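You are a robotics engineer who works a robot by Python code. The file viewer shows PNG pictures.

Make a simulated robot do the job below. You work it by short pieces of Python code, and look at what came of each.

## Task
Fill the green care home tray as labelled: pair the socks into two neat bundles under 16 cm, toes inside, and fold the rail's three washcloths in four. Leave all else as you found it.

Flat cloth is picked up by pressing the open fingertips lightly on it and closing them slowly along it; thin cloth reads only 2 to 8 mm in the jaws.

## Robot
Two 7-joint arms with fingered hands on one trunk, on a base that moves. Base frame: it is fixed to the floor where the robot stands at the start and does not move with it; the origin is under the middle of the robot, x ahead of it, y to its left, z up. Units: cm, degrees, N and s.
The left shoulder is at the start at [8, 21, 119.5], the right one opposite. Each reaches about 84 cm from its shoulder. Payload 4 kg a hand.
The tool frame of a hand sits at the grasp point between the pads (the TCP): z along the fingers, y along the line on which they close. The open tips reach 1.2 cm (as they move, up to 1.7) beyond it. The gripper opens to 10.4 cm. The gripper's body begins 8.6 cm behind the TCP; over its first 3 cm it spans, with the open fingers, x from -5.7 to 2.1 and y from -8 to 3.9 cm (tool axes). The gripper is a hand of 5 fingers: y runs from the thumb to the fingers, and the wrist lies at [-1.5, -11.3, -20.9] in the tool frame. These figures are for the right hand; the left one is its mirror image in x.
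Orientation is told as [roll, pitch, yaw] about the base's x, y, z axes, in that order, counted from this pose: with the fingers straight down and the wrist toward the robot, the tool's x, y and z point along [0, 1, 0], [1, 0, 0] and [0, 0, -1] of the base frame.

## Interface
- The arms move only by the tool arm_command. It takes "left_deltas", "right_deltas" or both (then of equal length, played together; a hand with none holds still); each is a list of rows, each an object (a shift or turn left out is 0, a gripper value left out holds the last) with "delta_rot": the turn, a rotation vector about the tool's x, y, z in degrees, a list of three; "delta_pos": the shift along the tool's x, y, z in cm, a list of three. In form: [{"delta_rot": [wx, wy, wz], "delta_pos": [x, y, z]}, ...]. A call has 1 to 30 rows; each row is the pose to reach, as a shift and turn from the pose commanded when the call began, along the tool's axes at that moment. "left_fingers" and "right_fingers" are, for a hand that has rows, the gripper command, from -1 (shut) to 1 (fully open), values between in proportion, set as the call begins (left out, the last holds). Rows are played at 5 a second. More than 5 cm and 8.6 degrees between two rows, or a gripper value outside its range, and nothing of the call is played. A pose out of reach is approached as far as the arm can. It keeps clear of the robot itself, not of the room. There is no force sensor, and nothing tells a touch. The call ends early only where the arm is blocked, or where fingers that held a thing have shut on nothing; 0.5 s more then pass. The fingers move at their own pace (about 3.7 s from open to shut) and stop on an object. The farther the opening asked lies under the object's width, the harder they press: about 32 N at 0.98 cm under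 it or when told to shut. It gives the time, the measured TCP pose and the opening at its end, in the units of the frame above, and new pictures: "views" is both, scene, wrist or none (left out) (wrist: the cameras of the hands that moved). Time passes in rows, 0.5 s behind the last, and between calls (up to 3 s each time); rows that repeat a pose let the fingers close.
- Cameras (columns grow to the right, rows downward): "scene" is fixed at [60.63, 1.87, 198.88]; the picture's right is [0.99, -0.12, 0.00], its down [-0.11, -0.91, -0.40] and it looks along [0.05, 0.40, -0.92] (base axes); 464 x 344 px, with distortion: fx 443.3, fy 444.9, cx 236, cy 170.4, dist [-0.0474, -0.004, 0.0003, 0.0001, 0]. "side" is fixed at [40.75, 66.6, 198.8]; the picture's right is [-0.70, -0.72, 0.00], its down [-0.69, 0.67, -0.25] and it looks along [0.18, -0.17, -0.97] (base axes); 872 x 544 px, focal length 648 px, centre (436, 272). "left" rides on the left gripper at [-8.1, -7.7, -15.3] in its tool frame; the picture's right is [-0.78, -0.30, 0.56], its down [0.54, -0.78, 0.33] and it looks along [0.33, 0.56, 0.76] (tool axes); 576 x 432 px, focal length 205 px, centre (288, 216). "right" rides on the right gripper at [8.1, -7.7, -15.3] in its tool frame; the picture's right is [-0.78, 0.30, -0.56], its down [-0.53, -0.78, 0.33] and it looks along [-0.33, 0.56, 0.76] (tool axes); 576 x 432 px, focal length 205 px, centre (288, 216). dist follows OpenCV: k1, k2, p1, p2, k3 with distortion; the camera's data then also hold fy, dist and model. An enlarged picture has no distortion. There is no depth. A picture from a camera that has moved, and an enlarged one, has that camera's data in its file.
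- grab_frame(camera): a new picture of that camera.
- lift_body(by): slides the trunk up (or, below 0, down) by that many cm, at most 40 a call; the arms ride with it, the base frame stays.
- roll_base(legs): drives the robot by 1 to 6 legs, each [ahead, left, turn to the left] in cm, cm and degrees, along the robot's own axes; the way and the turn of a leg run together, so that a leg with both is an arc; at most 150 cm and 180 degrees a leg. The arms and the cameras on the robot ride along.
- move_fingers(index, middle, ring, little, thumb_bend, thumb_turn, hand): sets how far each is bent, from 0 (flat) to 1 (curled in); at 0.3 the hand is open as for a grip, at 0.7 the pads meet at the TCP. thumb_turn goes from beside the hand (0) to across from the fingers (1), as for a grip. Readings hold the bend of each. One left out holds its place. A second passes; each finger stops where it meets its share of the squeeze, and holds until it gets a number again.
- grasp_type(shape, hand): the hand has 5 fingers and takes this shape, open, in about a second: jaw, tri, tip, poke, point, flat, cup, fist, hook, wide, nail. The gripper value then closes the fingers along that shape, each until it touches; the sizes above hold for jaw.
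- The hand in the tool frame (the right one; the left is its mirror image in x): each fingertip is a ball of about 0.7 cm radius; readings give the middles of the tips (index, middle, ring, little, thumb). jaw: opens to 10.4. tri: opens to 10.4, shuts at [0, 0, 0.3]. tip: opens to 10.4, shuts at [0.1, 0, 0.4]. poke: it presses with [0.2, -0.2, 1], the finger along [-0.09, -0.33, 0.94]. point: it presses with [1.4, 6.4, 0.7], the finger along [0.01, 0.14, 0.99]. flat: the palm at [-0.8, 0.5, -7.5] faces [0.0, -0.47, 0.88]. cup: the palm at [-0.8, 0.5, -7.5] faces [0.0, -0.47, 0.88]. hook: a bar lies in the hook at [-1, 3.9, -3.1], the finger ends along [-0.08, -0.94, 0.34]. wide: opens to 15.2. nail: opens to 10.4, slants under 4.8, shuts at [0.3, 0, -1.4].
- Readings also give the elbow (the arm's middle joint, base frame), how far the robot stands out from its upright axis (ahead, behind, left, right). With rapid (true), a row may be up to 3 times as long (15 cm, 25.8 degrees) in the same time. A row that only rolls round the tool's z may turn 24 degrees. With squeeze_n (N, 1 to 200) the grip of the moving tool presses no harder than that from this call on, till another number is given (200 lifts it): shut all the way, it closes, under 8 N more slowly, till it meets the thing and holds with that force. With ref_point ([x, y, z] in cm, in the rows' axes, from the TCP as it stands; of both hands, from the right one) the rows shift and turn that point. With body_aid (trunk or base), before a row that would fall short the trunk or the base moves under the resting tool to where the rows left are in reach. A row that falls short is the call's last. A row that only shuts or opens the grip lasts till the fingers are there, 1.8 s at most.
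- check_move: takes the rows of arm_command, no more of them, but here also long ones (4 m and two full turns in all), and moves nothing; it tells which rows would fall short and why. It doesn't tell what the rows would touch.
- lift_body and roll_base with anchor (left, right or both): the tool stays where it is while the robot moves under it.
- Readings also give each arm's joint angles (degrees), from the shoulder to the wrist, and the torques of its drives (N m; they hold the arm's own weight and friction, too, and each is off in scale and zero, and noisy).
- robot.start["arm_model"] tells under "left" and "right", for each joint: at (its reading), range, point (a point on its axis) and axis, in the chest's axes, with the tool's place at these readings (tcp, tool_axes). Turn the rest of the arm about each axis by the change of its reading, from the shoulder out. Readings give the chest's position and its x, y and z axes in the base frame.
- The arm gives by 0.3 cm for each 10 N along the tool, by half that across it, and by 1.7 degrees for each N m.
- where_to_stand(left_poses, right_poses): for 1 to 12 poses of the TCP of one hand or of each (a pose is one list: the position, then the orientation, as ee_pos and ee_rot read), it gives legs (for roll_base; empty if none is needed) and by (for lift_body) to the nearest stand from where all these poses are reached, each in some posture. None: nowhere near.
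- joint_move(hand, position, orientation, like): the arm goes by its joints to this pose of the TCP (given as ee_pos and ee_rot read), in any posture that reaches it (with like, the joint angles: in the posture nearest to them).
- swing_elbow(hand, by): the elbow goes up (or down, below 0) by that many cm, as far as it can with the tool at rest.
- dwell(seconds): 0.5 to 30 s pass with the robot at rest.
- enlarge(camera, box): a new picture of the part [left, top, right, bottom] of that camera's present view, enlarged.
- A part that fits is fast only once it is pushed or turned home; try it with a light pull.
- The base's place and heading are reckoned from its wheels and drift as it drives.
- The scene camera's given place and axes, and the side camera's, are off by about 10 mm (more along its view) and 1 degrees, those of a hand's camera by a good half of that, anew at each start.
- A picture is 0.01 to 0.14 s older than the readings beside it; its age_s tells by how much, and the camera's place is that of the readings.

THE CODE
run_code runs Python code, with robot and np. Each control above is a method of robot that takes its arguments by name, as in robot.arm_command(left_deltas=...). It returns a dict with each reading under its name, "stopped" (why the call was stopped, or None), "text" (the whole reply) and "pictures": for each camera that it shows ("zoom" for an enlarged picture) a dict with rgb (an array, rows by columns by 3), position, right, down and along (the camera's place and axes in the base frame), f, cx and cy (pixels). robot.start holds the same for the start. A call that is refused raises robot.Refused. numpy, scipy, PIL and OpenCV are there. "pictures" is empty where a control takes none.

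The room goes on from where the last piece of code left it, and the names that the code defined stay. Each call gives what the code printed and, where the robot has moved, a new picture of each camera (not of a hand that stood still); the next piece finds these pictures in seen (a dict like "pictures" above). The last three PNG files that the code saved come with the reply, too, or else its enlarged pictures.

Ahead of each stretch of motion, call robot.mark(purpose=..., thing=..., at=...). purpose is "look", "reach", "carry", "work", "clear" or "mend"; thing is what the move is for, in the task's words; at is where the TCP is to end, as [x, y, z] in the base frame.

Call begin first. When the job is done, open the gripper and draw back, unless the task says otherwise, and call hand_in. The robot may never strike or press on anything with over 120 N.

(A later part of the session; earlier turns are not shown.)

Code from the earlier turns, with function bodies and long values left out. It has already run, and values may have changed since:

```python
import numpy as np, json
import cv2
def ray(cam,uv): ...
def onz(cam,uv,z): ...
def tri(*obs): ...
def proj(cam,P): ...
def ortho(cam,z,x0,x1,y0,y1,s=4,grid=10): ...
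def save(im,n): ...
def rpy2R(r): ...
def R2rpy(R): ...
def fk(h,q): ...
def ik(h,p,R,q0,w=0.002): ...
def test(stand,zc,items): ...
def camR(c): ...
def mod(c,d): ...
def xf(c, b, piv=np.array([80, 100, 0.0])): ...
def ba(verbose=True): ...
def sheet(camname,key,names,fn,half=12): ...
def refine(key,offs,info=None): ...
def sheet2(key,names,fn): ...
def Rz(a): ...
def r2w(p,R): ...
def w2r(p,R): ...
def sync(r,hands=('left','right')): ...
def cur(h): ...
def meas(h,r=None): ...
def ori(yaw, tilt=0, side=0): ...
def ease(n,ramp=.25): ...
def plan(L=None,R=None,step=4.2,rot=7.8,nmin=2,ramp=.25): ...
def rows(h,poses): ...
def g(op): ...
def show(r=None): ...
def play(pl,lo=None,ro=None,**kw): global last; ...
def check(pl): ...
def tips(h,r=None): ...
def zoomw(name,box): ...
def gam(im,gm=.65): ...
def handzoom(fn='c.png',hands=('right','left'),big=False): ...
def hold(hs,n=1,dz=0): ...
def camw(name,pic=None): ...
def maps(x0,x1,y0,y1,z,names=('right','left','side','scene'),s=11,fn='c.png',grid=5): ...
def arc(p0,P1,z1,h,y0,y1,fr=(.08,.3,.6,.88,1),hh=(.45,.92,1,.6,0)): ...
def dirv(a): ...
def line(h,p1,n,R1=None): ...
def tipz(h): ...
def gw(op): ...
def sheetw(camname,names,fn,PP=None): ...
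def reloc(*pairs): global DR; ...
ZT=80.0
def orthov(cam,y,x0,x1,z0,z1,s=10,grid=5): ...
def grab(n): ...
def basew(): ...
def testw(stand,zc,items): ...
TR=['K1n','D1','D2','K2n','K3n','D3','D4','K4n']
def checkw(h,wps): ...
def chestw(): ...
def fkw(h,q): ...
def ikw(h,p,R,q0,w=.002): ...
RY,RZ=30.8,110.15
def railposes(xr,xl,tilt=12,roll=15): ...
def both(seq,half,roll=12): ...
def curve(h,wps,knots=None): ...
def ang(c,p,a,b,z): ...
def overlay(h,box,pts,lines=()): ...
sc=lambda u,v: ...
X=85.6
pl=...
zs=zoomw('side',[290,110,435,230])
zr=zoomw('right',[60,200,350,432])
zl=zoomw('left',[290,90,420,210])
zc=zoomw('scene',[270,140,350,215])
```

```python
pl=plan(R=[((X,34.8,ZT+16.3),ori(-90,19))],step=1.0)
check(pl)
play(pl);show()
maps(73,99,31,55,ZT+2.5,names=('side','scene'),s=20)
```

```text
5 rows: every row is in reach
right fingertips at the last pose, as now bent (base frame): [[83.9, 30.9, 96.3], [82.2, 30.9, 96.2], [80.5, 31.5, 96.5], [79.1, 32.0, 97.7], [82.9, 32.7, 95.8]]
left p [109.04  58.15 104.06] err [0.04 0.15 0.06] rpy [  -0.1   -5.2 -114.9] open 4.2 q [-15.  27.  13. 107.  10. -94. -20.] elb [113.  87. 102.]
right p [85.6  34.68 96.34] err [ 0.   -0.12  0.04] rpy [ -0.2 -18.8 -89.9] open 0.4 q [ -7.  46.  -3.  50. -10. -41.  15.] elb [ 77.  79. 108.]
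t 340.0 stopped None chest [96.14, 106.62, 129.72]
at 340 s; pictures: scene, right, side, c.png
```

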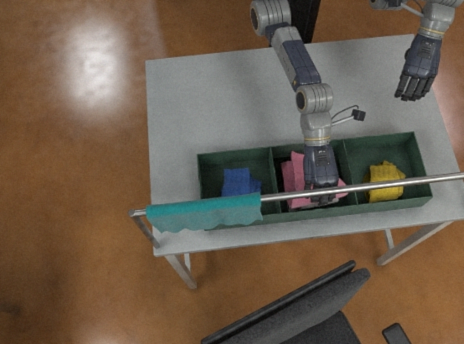

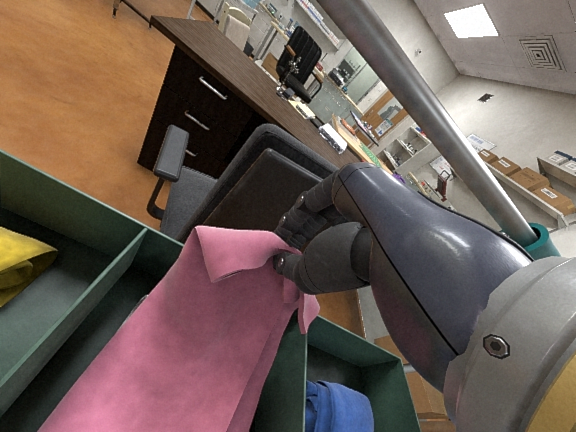

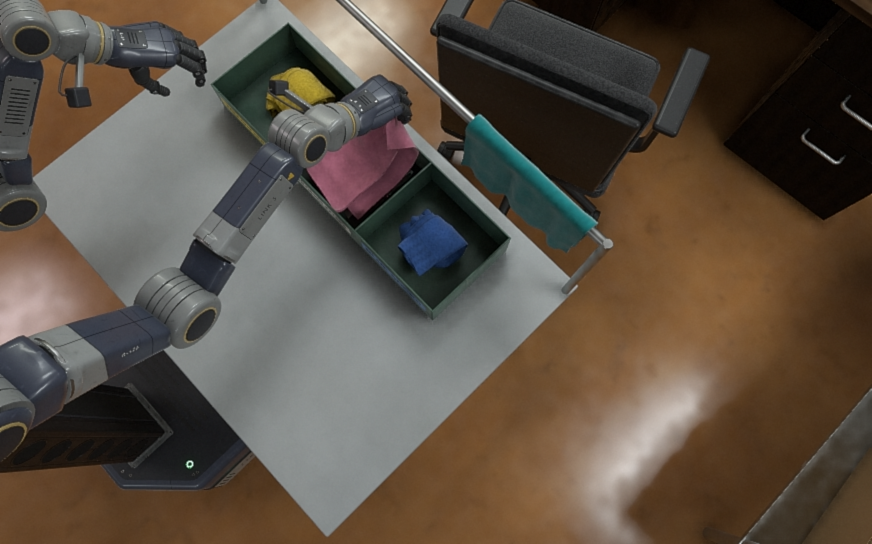

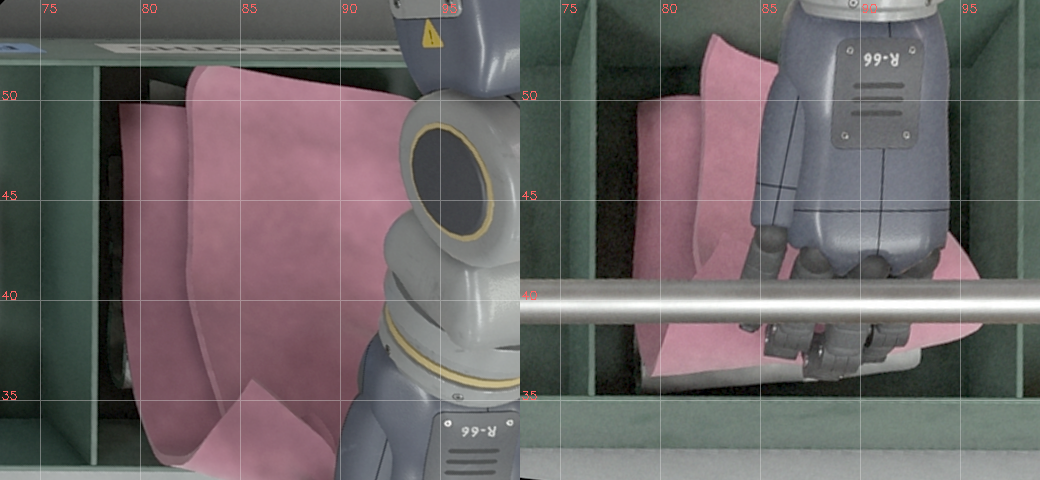

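```python
pl=plan(R=[((X,32.6,ZT+16.2),ori(-90,23))],step=0.8)
check(pl)
play(pl);show()
maps(73,99,31,55,ZT+2.5,names=('side','scene'),s=20)
```

```text
4 rows: every row is in reach
right fingertips at the last pose, as now bent (base frame): [[83.8, 28.6, 96.3], [82.1, 28.7, 96.2], [80.4, 29.3, 96.4], [79.0, 29.9, 97.6], [82.9, 30.4, 95.7]]
left p [109.03  58.15 104.06] err [0.03 0.15 0.06] rpy [  -0.1   -5.2 -114.9] open 4.2 q [-15.  27.  13. 107.  10. -94. -20.] elb [113.  87. 102.]
right p [85.66 32.53 96.22] err [ 0.06 -0.07  0.02] rpy [  0.2 -22.7 -89.9] open 0.4 q [ -7.  48.  -3.  43. -12. -33.  17.] elb [ 77.  78. 108.]
t 341.4 stopped None chest [96.14, 106.61, 129.72]
at 341 s; pictures: scene, right, side, c.png
```

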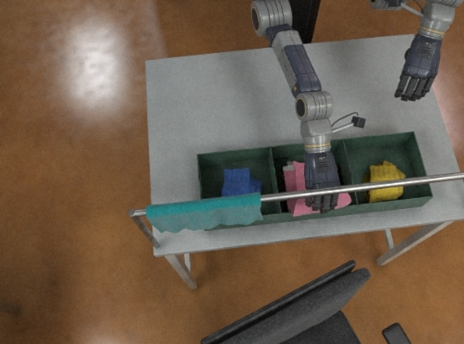

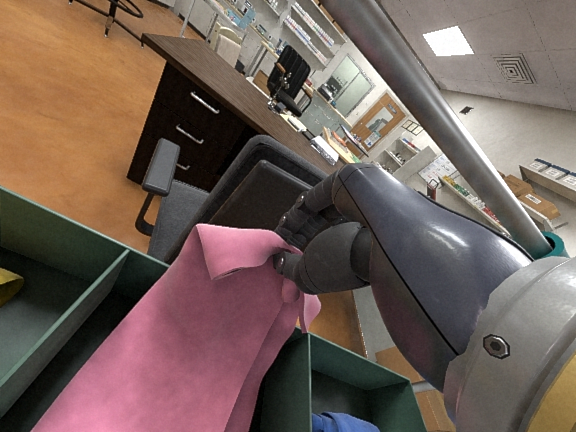

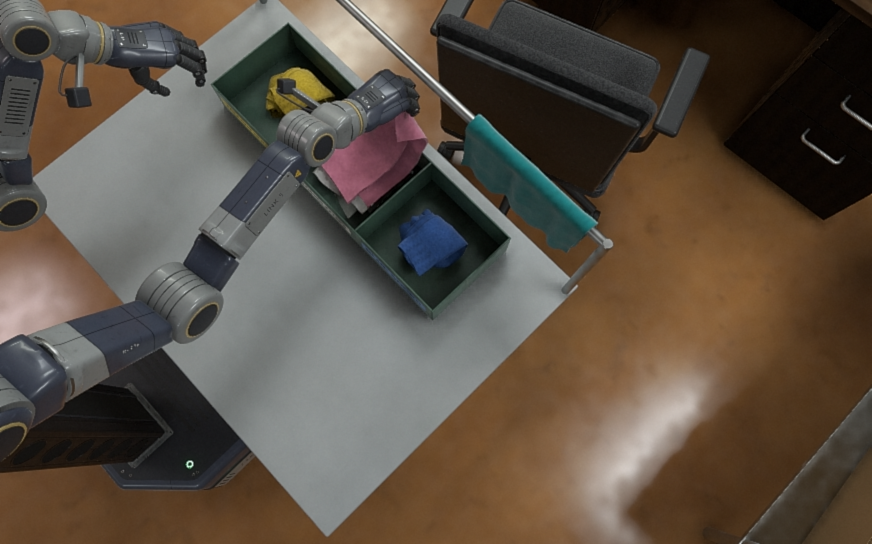

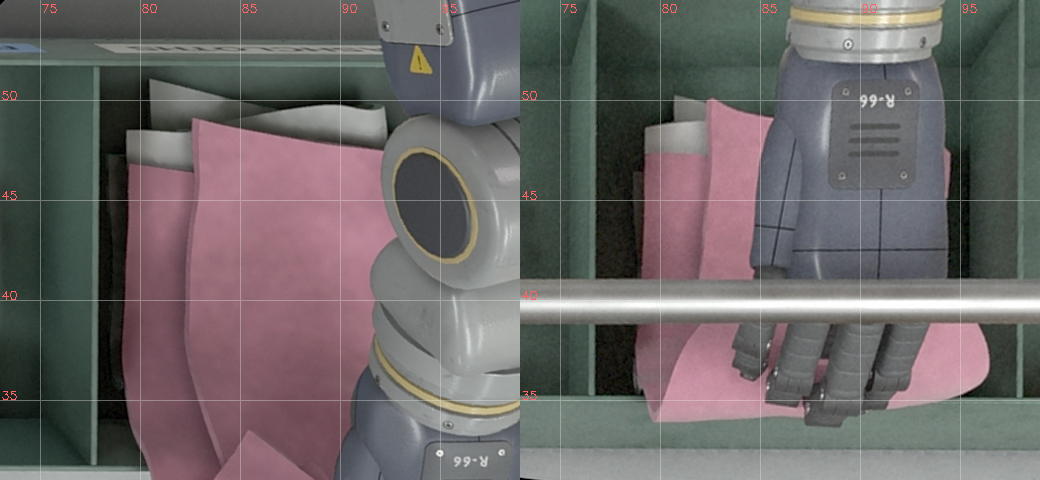

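```python
X=86.0
pl=plan(R=[((X,36.2,ZT+15.3),ori(-90,17)),((X,39,ZT+13.0),ori(-90,11)),((X,41.5,ZT+10.3),ori(-90,5)),((X,43.6,ZT+7.9),ori(-90,-2)),((X,44.6,ZT+6.7),ori(-90,-6))],step=1.7)
check(pl)
robot.mark(purpose='work',thing='pink washcloth',at=[84.6,41.9,ZT+6.7])
play(pl);show()
zs=zoomw('side',[290,110,435,230]);zr=zoomw('right',[60,170,400,432]);zl=zoomw('left',[290,90,420,210]);zc=zoomw('scene',[270,140,350,215])
save(np.hstack([gam(zr['rgb']),gam(zl['rgb'])]),'b.png')
maps(73,99,31,55,ZT+4,names=('side','scene'),s=20)
```

```text
14 rows: every row is in reach
right fingertips at the last pose, as now bent (base frame): [[84.4, 40.7, 86.2], [82.7, 40.7, 86.1], [81.0, 41.3, 86.6], [79.6, 41.2, 87.9], [83.4, 42.6, 86.6]]
left p [109.04  58.15 104.06] err [0.04 0.15 0.06] rpy [  -0.1   -5.2 -114.9] open 4.2 q [-15.  27.  13. 107.  10. -94. -20.] elb [113.  87. 102.]
right p [86.04 44.5  86.72] err [ 0.04 -0.1   0.02] rpy [  0.2   5.8 -89.9] open 0.44 q [ -9.  42.  -2.  49.  -4. -60.  12.] elb [ 78.  81. 106.]
t 344.7 stopped None chest [96.15, 106.63, 129.72]
at 345 s; pictures: scene, right, side, b.png, c.png
```

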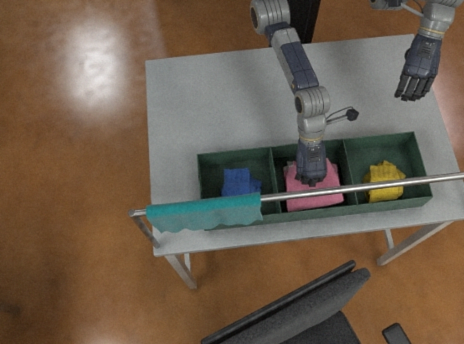

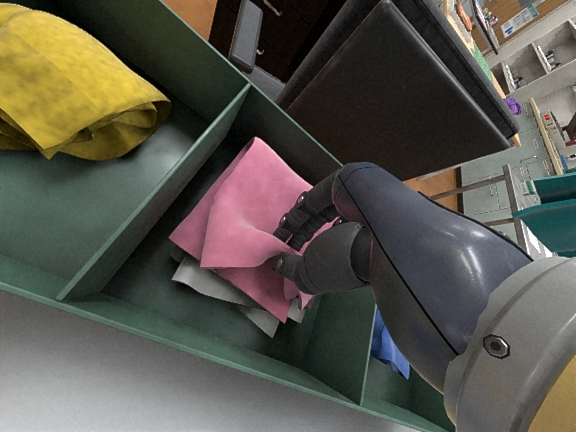

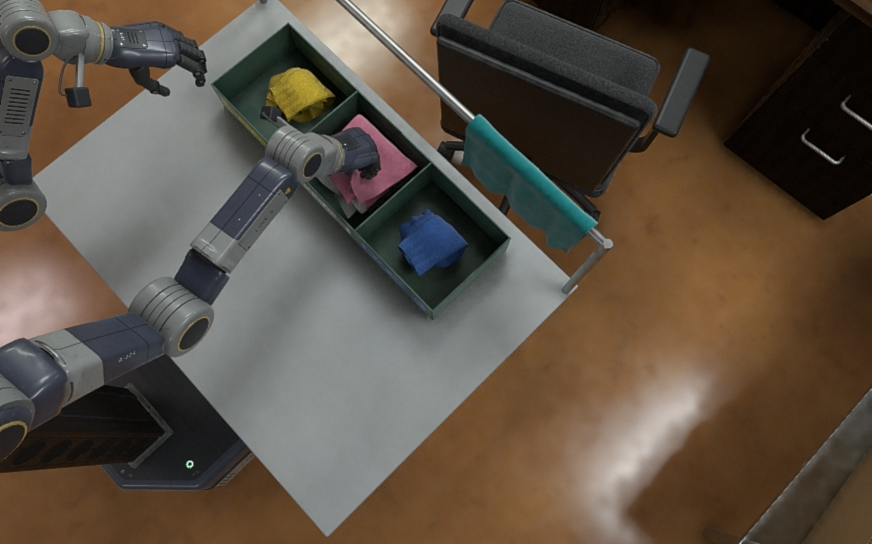

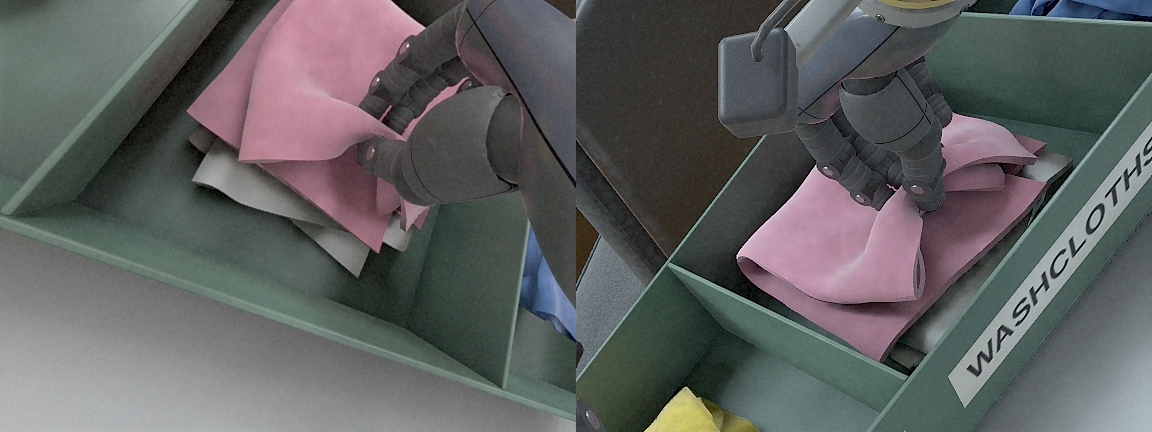

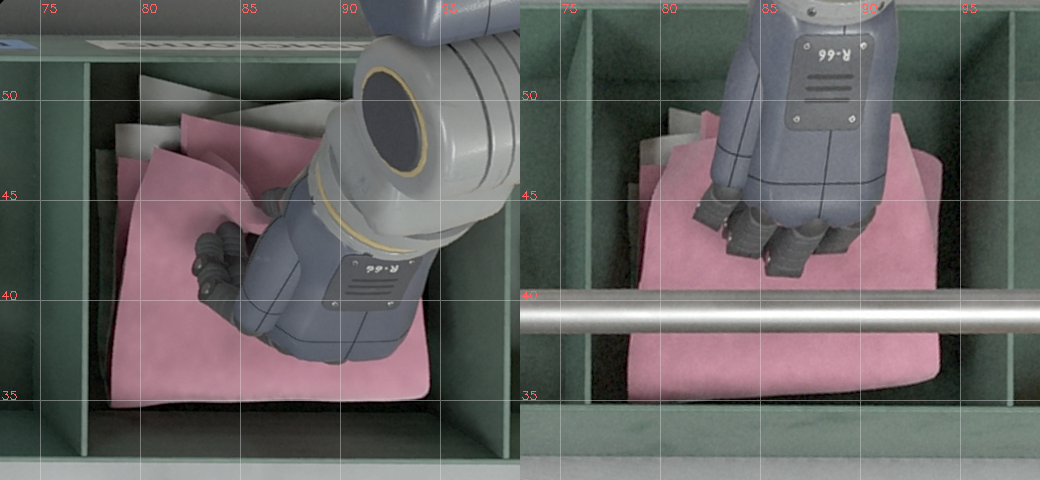

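```python
z1=zoomw('left',[345,105,441,177]);z2=zoomw('right',[245,260,341,332]);save(np.hstack([gam(z1['rgb']),gam(z2['rgb'])]),'a.png')
```

```text
at 345 s; pictures: a.png
```

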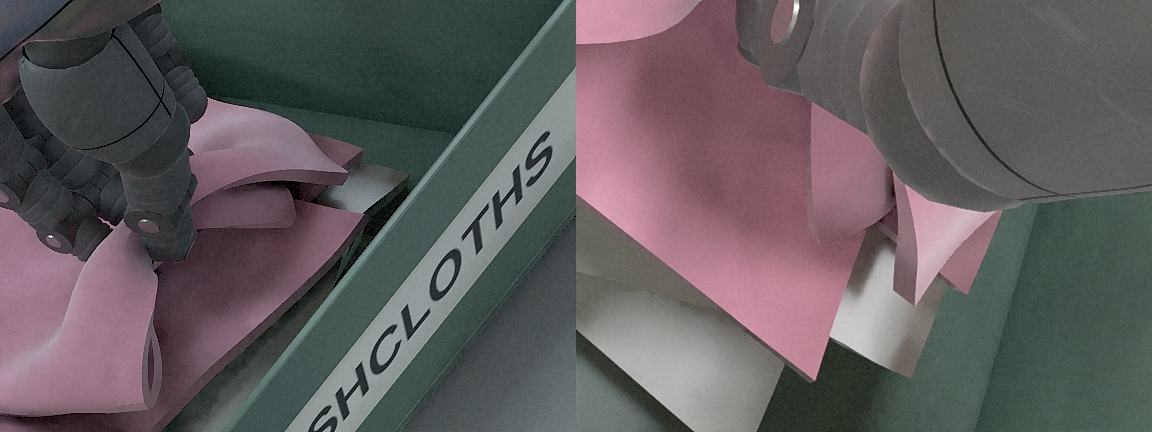

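```python
p,Rr=cur('right')
play({'right':line('right',p+[0,-.5,-.8],2)})
robot.mark(purpose='clear',thing='pink washcloth',at=[84.6,47,ZT+24])
play({'right':line('right',p+[0,0,0.3],6)},ro=3.2)
pl=plan(R=[((X,45,ZT+12),ori(-90,-4)),((X,47,ZT+21),ori(-90,2)),((X+1,51,ZT+29),ori(-90,8,3))],step=3.5)
play(pl,ro=4.3);show()
maps(73,99,31,55,ZT+4,s=18)
zr=zoomw('right',[160,190,310,315]);zl=zoomw('left',[300,100,410,200]);save(np.hstack([gam(zr['rgb']),gam(zl['rgb'])]),'a.png')
```

```text
left p [109.04  58.14 104.05] err [0.04 0.14 0.05] rpy [  -0.1   -5.2 -114.9] open 4.2 q [-15.  27.  13. 106.  10. -94. -20.] elb [113.  87. 102.]
right p [ 87.07  50.93 109.03] err [ 0.07 -0.07  0.03] rpy [  2.9  -7.7 -90.1] open 4.2 q [-11.  40.  -2.  95.  -5. -91.  12.] elb [ 78.  82. 106.]
t 349.3 stopped None chest [96.15, 106.66, 129.72]
at 349 s; pictures: scene, right, side, c.png, a.png
```

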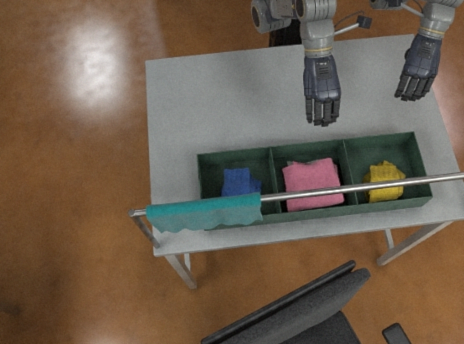

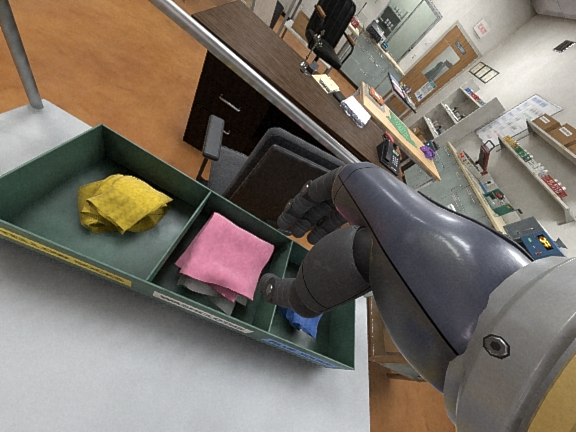

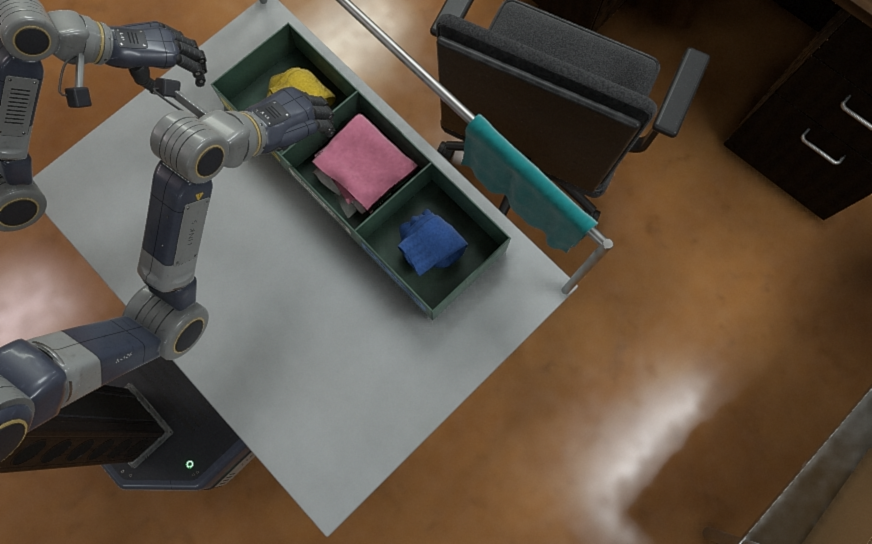

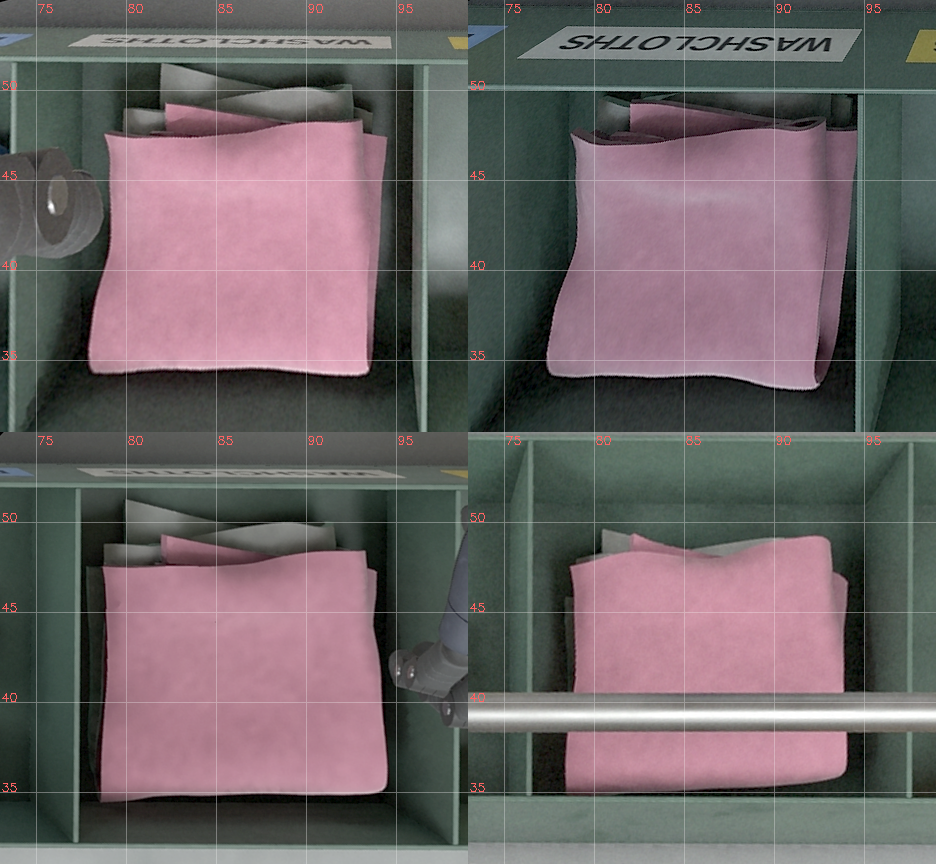

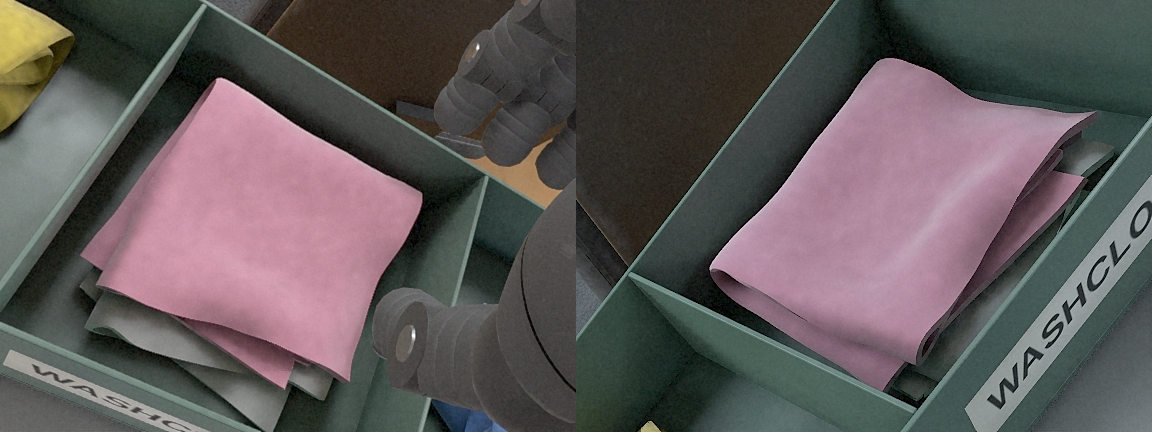

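```python
robot.mark(purpose='reach',thing='teal washcloth',at=[63,48,109])
last=robot.roll_base(legs=[[0,-22.6,0]]);sync(last);print(last['stopped'],basew());show()
IR=sheetw('right',TR,'a.png');IL=sheetw('left',TR,'b.png')
```

```text
None (array([ 75.26, 109.63]), np.float64(-89.88187136895247))
left p [ 86.78  58.12 104.07] err [0. 0. 0.] rpy [   0.    -5.2 -114.9] open 4.2 q [-15.  27.  13. 106.  10. -94. -20.] elb [ 91.  88. 102.]
right p [ 64.72  50.9  109.01] err [0. 0. 0.] rpy [  3.   -8.1 -90.1] open 4.2 q [-10.  40.  -2.  96.  -6. -91.  12.] elb [ 56.  82. 105.]
t 351.5 stopped None chest [73.89, 106.95, 129.72]
at 352 s; pictures: scene, right, left, side, a.png, b.png
```

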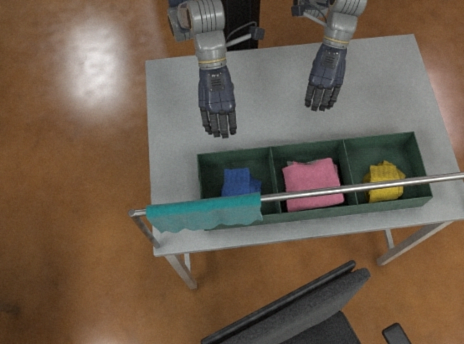

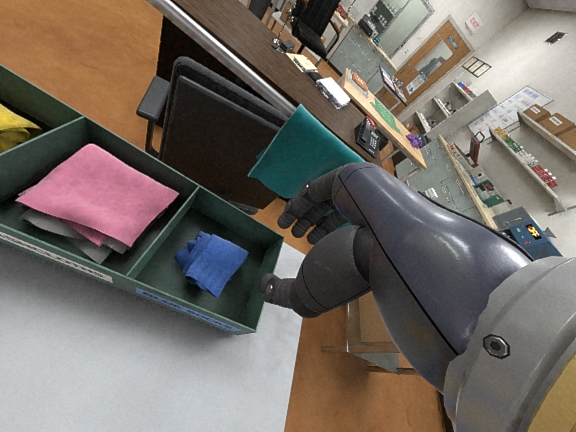

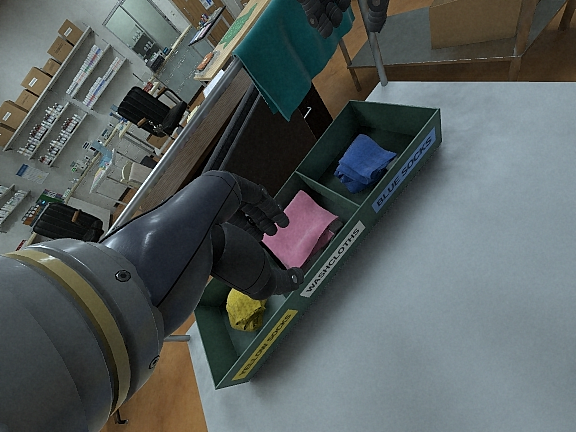

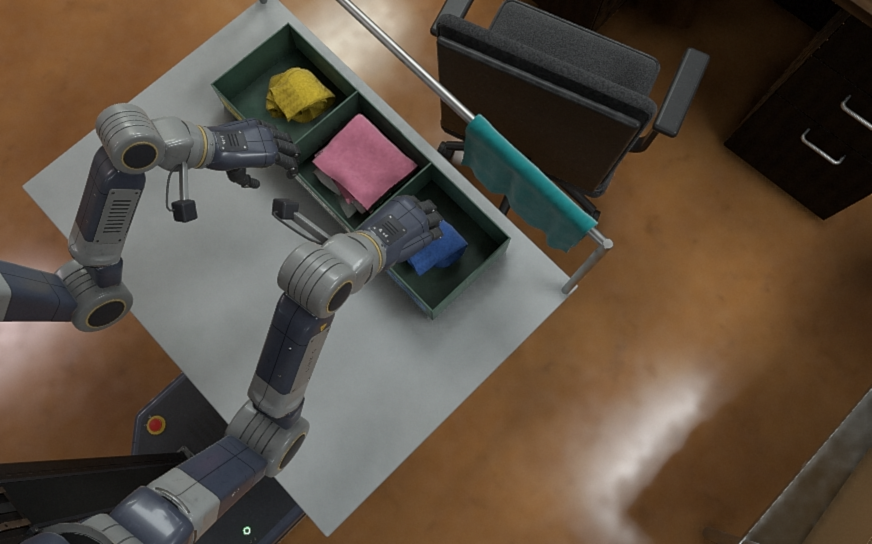

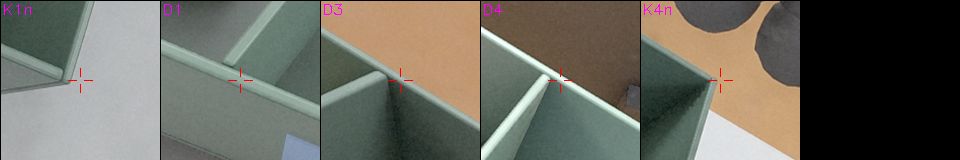

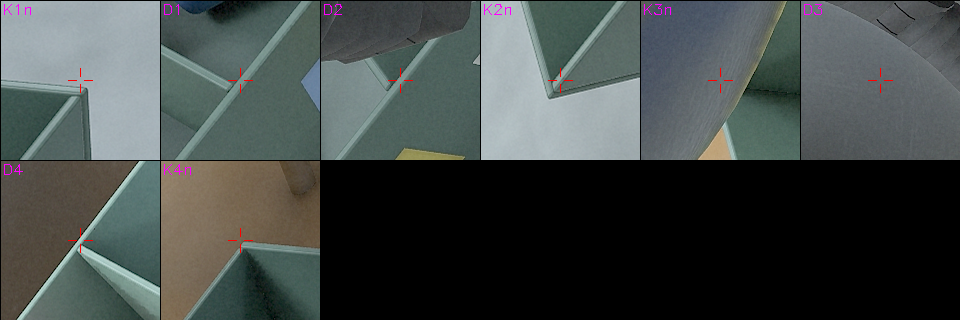

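```python
reloc((IR,{'K1n':(-13,-1),'D1':(-12,-10),'D3':(-12,-7),'D4':(-12,-7),'K4n':(-6,-1)}),(IL,{'K1n':(3,10),'D1':(-6,11),'D2':(-8,12),'K2n':(-7,14),'D4':(-3,5),'K4n':(2,4)}))
print(basew())
cr=camw('right',robot.grab_frame(camera='right')['pictures']['right']);cl=camw('left',robot.grab_frame(camera='left')['pictures']['left'])
zc=zoomw('scene',[120,160,280,260]);zs=zoomw('side',[450,100,630,300])
save(np.vstack([np.hstack([orthov(cr,RY+1,39,75,92,114,s=16),orthov(cl,RY+1,39,75,92,114,s=16)]),np.hstack([orthov(zc,RY,39,75,92,114,s=16),orthov(zs,RY+1,39,75,92,114,s=16)])]),'a.png')
save(gam(zs['rgb']),'b.png');save(cv2.resize(gam(zc['rgb']),None,fx=2,fy=2),'c.png')
```

```text
drift [1.37 2.66 0.82] -> [0.96 2.58 0.92] res cm [ 0.04  0.06 -0.18  0.22 -0.04  0.04  0.08  0.13 -0.03 -0.   -0.19  0.    0.04 -0.01  0.06 -0.06  0.03 -0.21 -0.01  0.06 -0.18  0.1 ]
(array([ 74.83, 109.54]), np.float64(-89.77546031961089))
at 352 s; pictures: a.png, b.png, c.png
```

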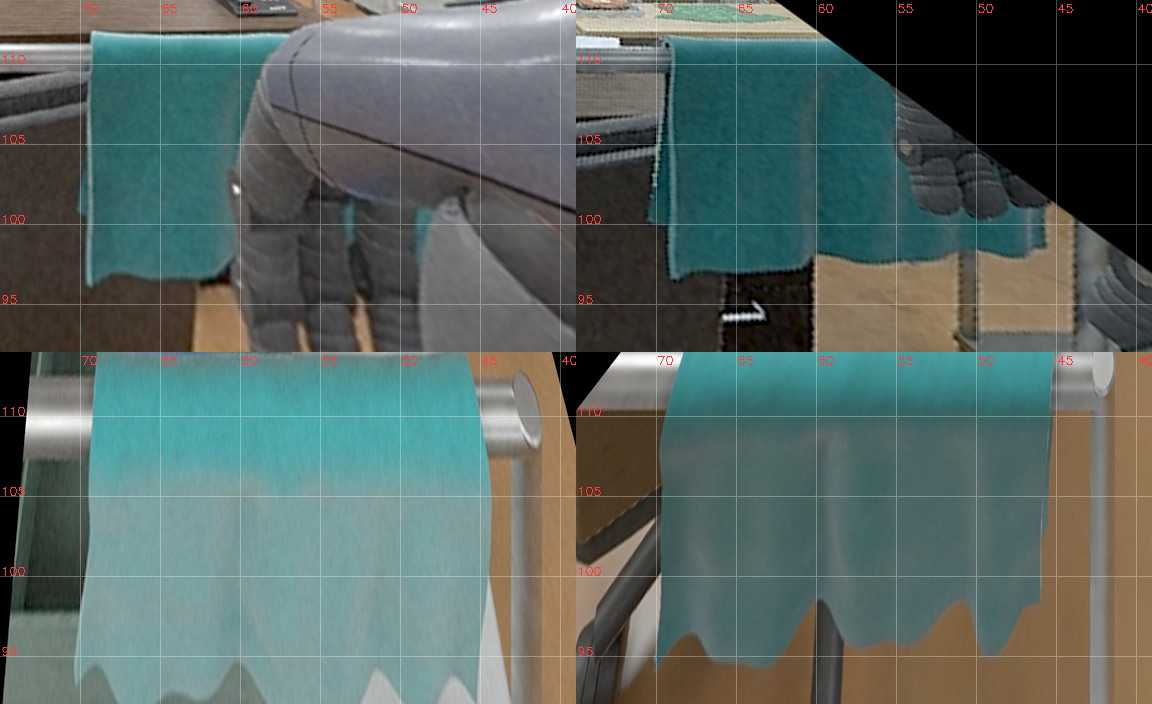

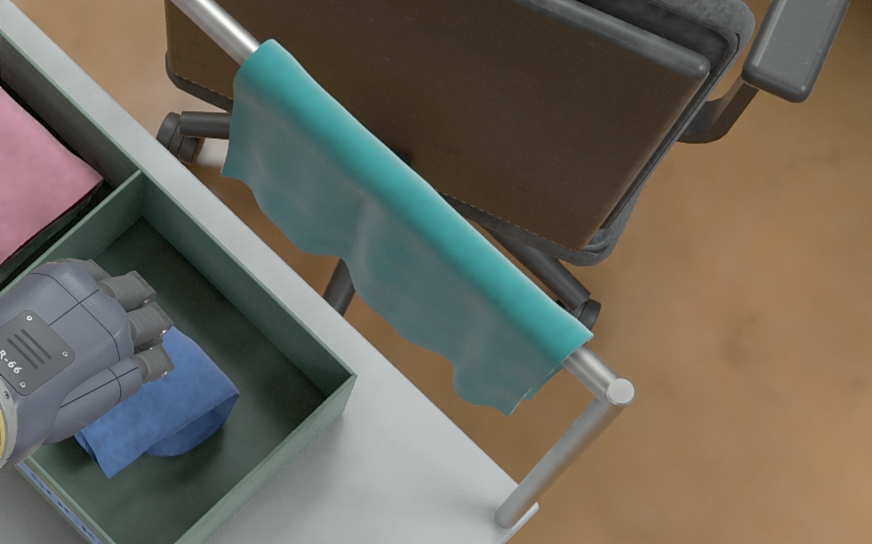

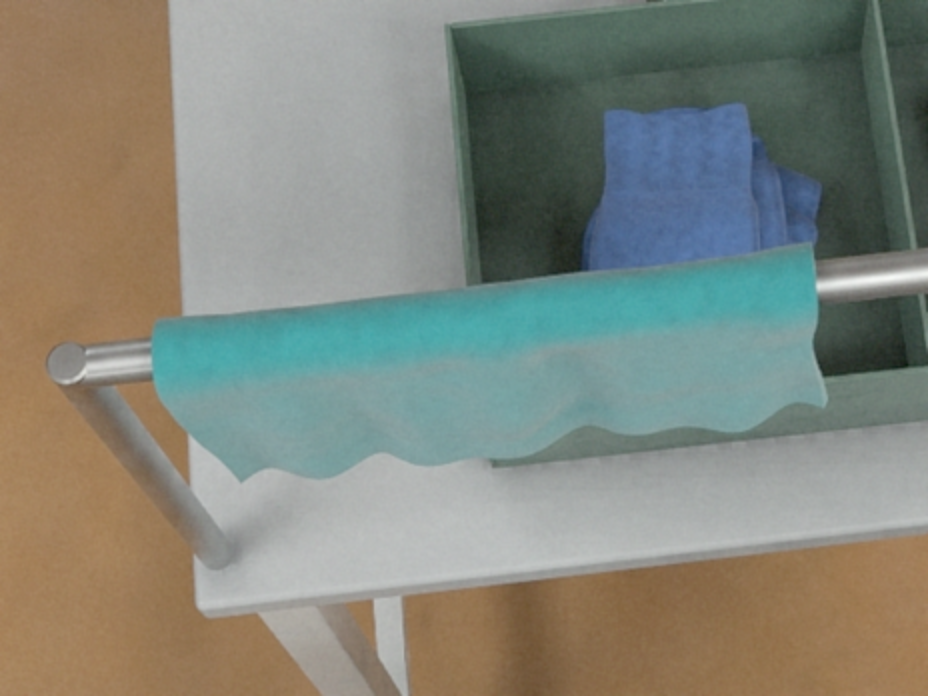

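```python
zr=zoomw('right',[225,100,345,205]);zl=zoomw('left',[220,30,340,130]);save(np.hstack([gam(zr['rgb']),gam(zl['rgb'],.6)]),'a.png')
for t in (8,10,12,14):
    (pR,oR),(pL,oL)=railposes(48.9,66.2,tilt=t,roll=12)
    up=np.array([0,np.sin(np.radians(t)),np.cos(np.radians(t))])
    print(t)
    checkw('right',[(pR+7.5*up,oR),(pR-.3*up,oR),(pR+[0,4,13],oR)])
    checkw('left',[(pL+7.5*up,oL),(pL-.3*up,oL),(pL+[0,4,13],oL)])
```

```text
8
every row is in reach
left hand would fall short: row 1, 2, 3 (row 1: joint 4 at its end (1 is at the shoulder); short by 1.1 cm and 1.0 degrees; another posture of the arm reaches the last pose; with body_aid the robot looks for a place from which the rows are in reach)
10
every row is in reach
left hand would fall short: row 2 (row 2: joint 4 at its end (1 is at the shoulder); short by 5.9 cm and 0.0 degrees; another posture of the arm reaches the last pose; with body_aid the robot looks for a place from which the rows are in reach)
12
every row is in reach
left hand would fall short: row 2 (row 2: joint 4 at its end (1 is at the shoulder); short by 2.0 cm and 0.0 degrees; another posture of the arm reaches the last pose; with body_aid the robot looks for a place from which the rows are in reach)
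14
every row is in reach
every row is in reach
at 352 s; pictures: scene, side, a.png
```

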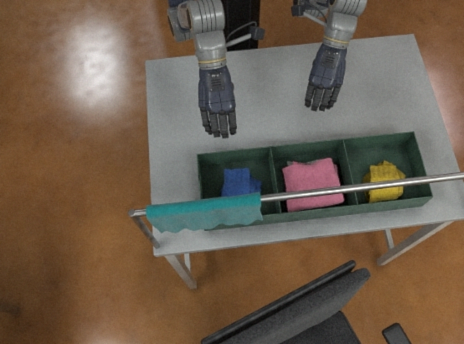

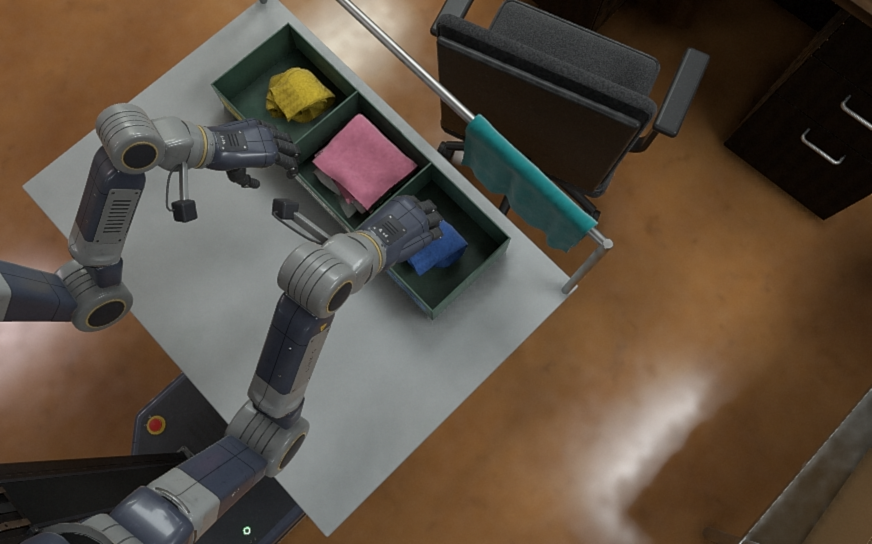

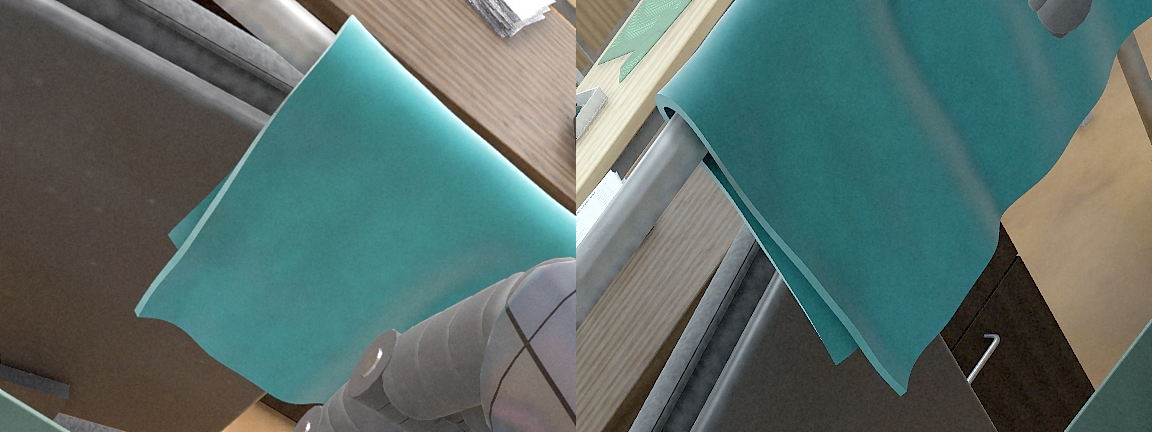

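```python
print('front',tri((zr,(137,314)),(zl,(903-576,393))))
print('back',tri((zr,(168,235)),(zl,(837-576,364))))
print('back scene',tri((zr,(168,235)),(zc,(827/2,405/2))))
```

```text
front (array([69.3 , 32.87, 97.19]), [0.05, 0.05])
back (array([69.94, 29.93, 99.26]), [0.09, 0.09])
back scene (array([69.98, 29.28, 98.84]), [0.01, 0.01])
at 352 s; pictures: none, as the robot has not moved
```

```python
TL=16
(pR,oR),(pL,oL)=railposes(49.0,66.3,tilt=TL,roll=12)
up=np.array([0,np.sin(np.radians(TL)),np.cos(np.radians(TL))])
pl=plan(R=[((55,43.5,116),ori(-90,13,10)),(pR+8*up,oR),(pR+4*up,oR)],L=[((75,46.5,115),ori(-98,13,-11)),(pL+8*up,oL),(pL+4*up,oL)],step=3.4)
check(pl)
robot.mark(purpose='reach',thing='teal washcloth',at=list(np.round(pR-[1.0,2.6,0],1)))
play(pl,lo=4.5,ro=4.5);show()
pts=[(x,RY,RZ) for x in (42.2,45.3,69.4,73,76)]+[(42.2,RY,80)]
a,za=overlay('right',[0,100,160,220],pts,[((50,RY,RZ),(76,RY,RZ))]);b,zb=overlay('right',[220,220,380,360],pts,[((42,RY,RZ),(60,RY,RZ))])
c,zc_=overlay('left',[416,100,576,220],pts,[((42,RY,RZ),(60,RY,RZ))]);d,zd=overlay('left',[130,240,290,360],pts,[((60,RY,RZ),(80,RY,RZ))])
save(np.vstack([np.hstack([a,b]),np.hstack([c,d])]),'a.png')
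```

```text
19 rows: every row is in reach
left fingertips at the last pose, as now bent (base frame): [[63.6, 26.8, 114.7], [65.3, 26.7, 114.3], [66.9, 26.6, 114.3], [68.6, 26.7, 115.3], [64.3, 32.3, 113.1]]
right fingertips at the last pose, as now bent (base frame): [[47.6, 27.2, 114.7], [45.9, 27.1, 114.4], [44.2, 27.1, 114.5], [42.5, 27.1, 115.3], [47.1, 32.7, 113.1]]
left p [ 66.37  32.   114.17] err [0.04 0.05 0.03] rpy [-12.  -16.1 -90.2] open 4.47 q [-25.  79.   5.  24. -17. -49.  28.] elb [ 82.  73. 122.]
right p [ 49.03  32.   114.25] err [0.06 0.05 0.11] rpy [ 11.8 -16.  -90. ] open 4.42 q [  8.  69.   9.  45.  14. -64. -13.] elb [ 49.  73. 117.]
t 356.3 stopped None chest [73.91, 106.79, 129.72]
at 356 s; pictures: scene, right, left, side, a.png
```

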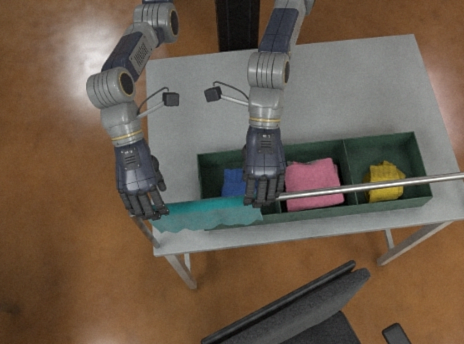

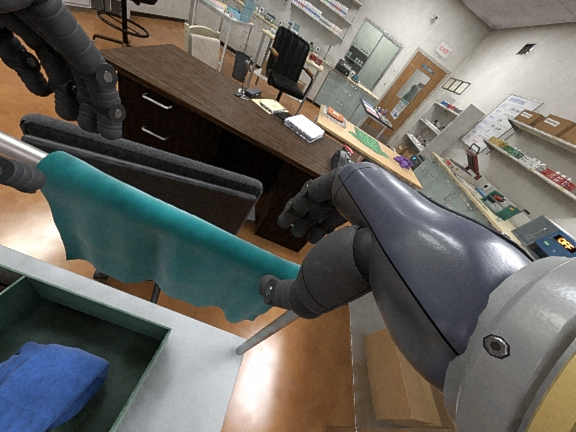

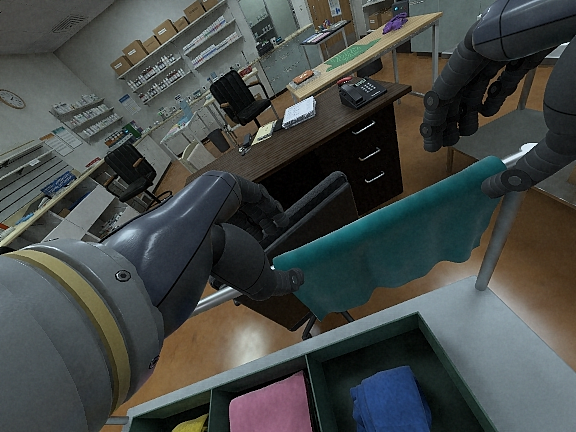

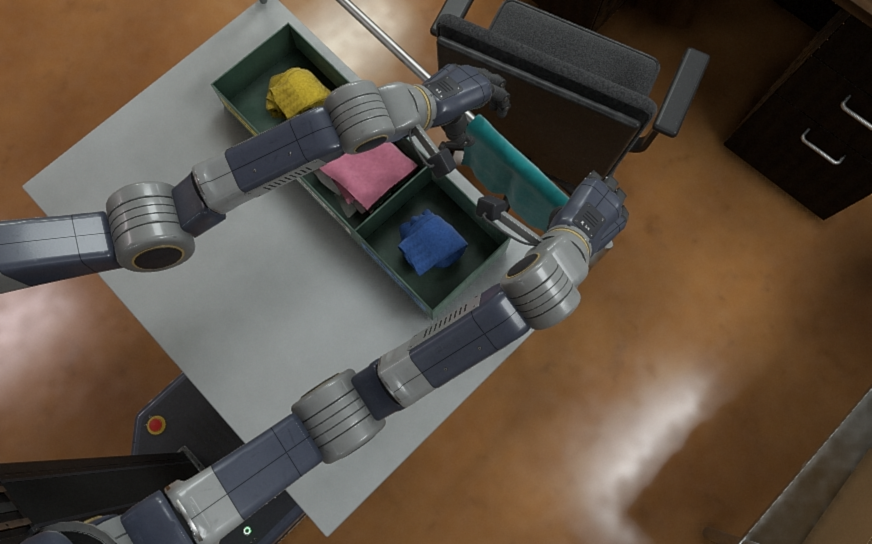

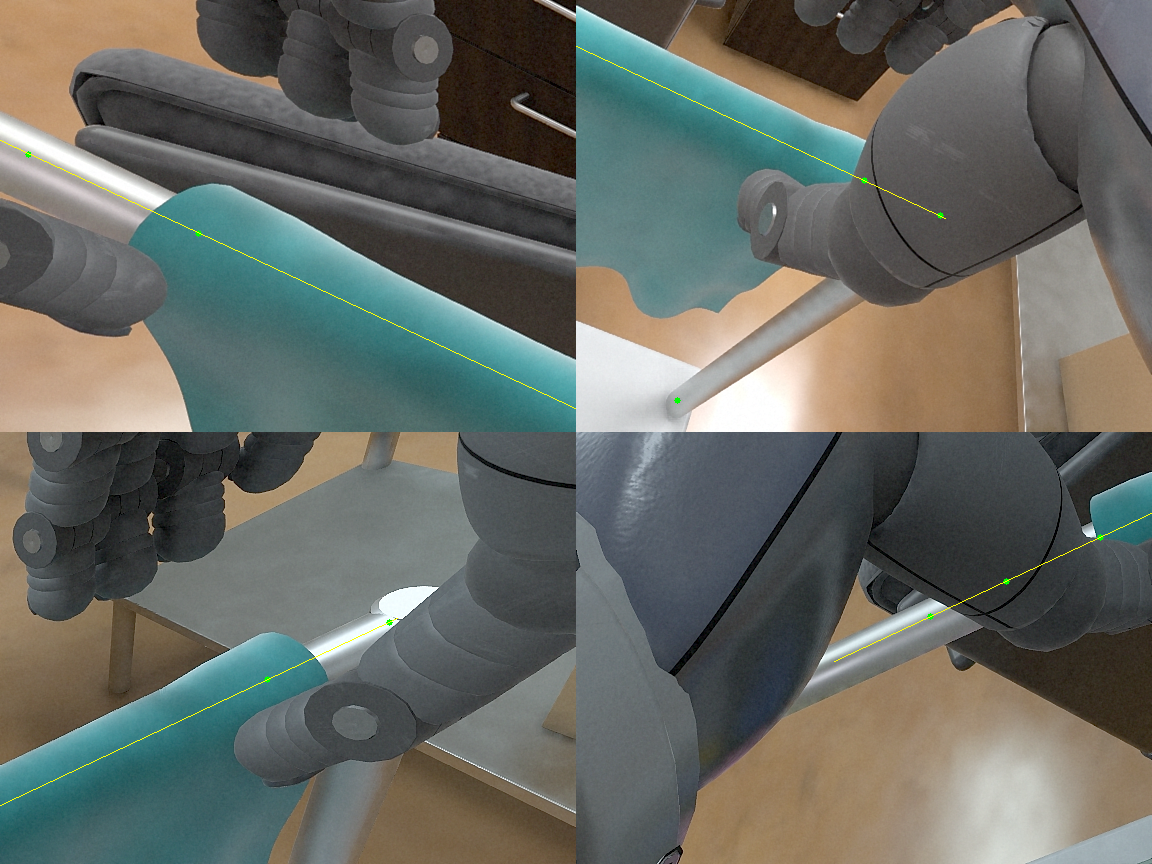

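```python
(pR,oR),(pL,oL)=railposes(48.8,66.3,tilt=TL,roll=12)
pR=pR-[0,0.03,0.08];pL=pL-[0,0.03,0.02]
play({'right':line('right',pR-.3*up,4),'left':line('left',pL-.3*up,4)})
play(hold(['left','right'],2),lo=0,ro=0,squeeze_n=12)
print(last['left_opening'],last['right_opening'])
robot.mark(purpose='carry',thing='teal washcloth',at=list(np.round(pR+[-1.0,-2.6,2],1)))
play({'right':line('right',pR+1.9*up,14),'left':line('left',pL+1.9*up,14)});show()
handzoom(big=True)
```

```text
0.86 0.99
left p [ 66.46  31.28 112.22] err [ 0.12 -0.06  0.12] rpy [-12.  -16.2 -90.2] open 0.0 q [-25.  79.   4.  19. -17. -45.  30.] elb [ 82.  73. 122.]
right p [ 48.92  31.37 112.19] err [0.15 0.03 0.15] rpy [ 11.8 -15.9 -90. ] open 0.44 q [  8.  68.   9.  42.  15. -61. -14.] elb [ 49.  73. 117.]
t 363.3 stopped None chest [73.93, 106.79, 129.72]
at 363 s; pictures: scene, right, left, side, c.png
```

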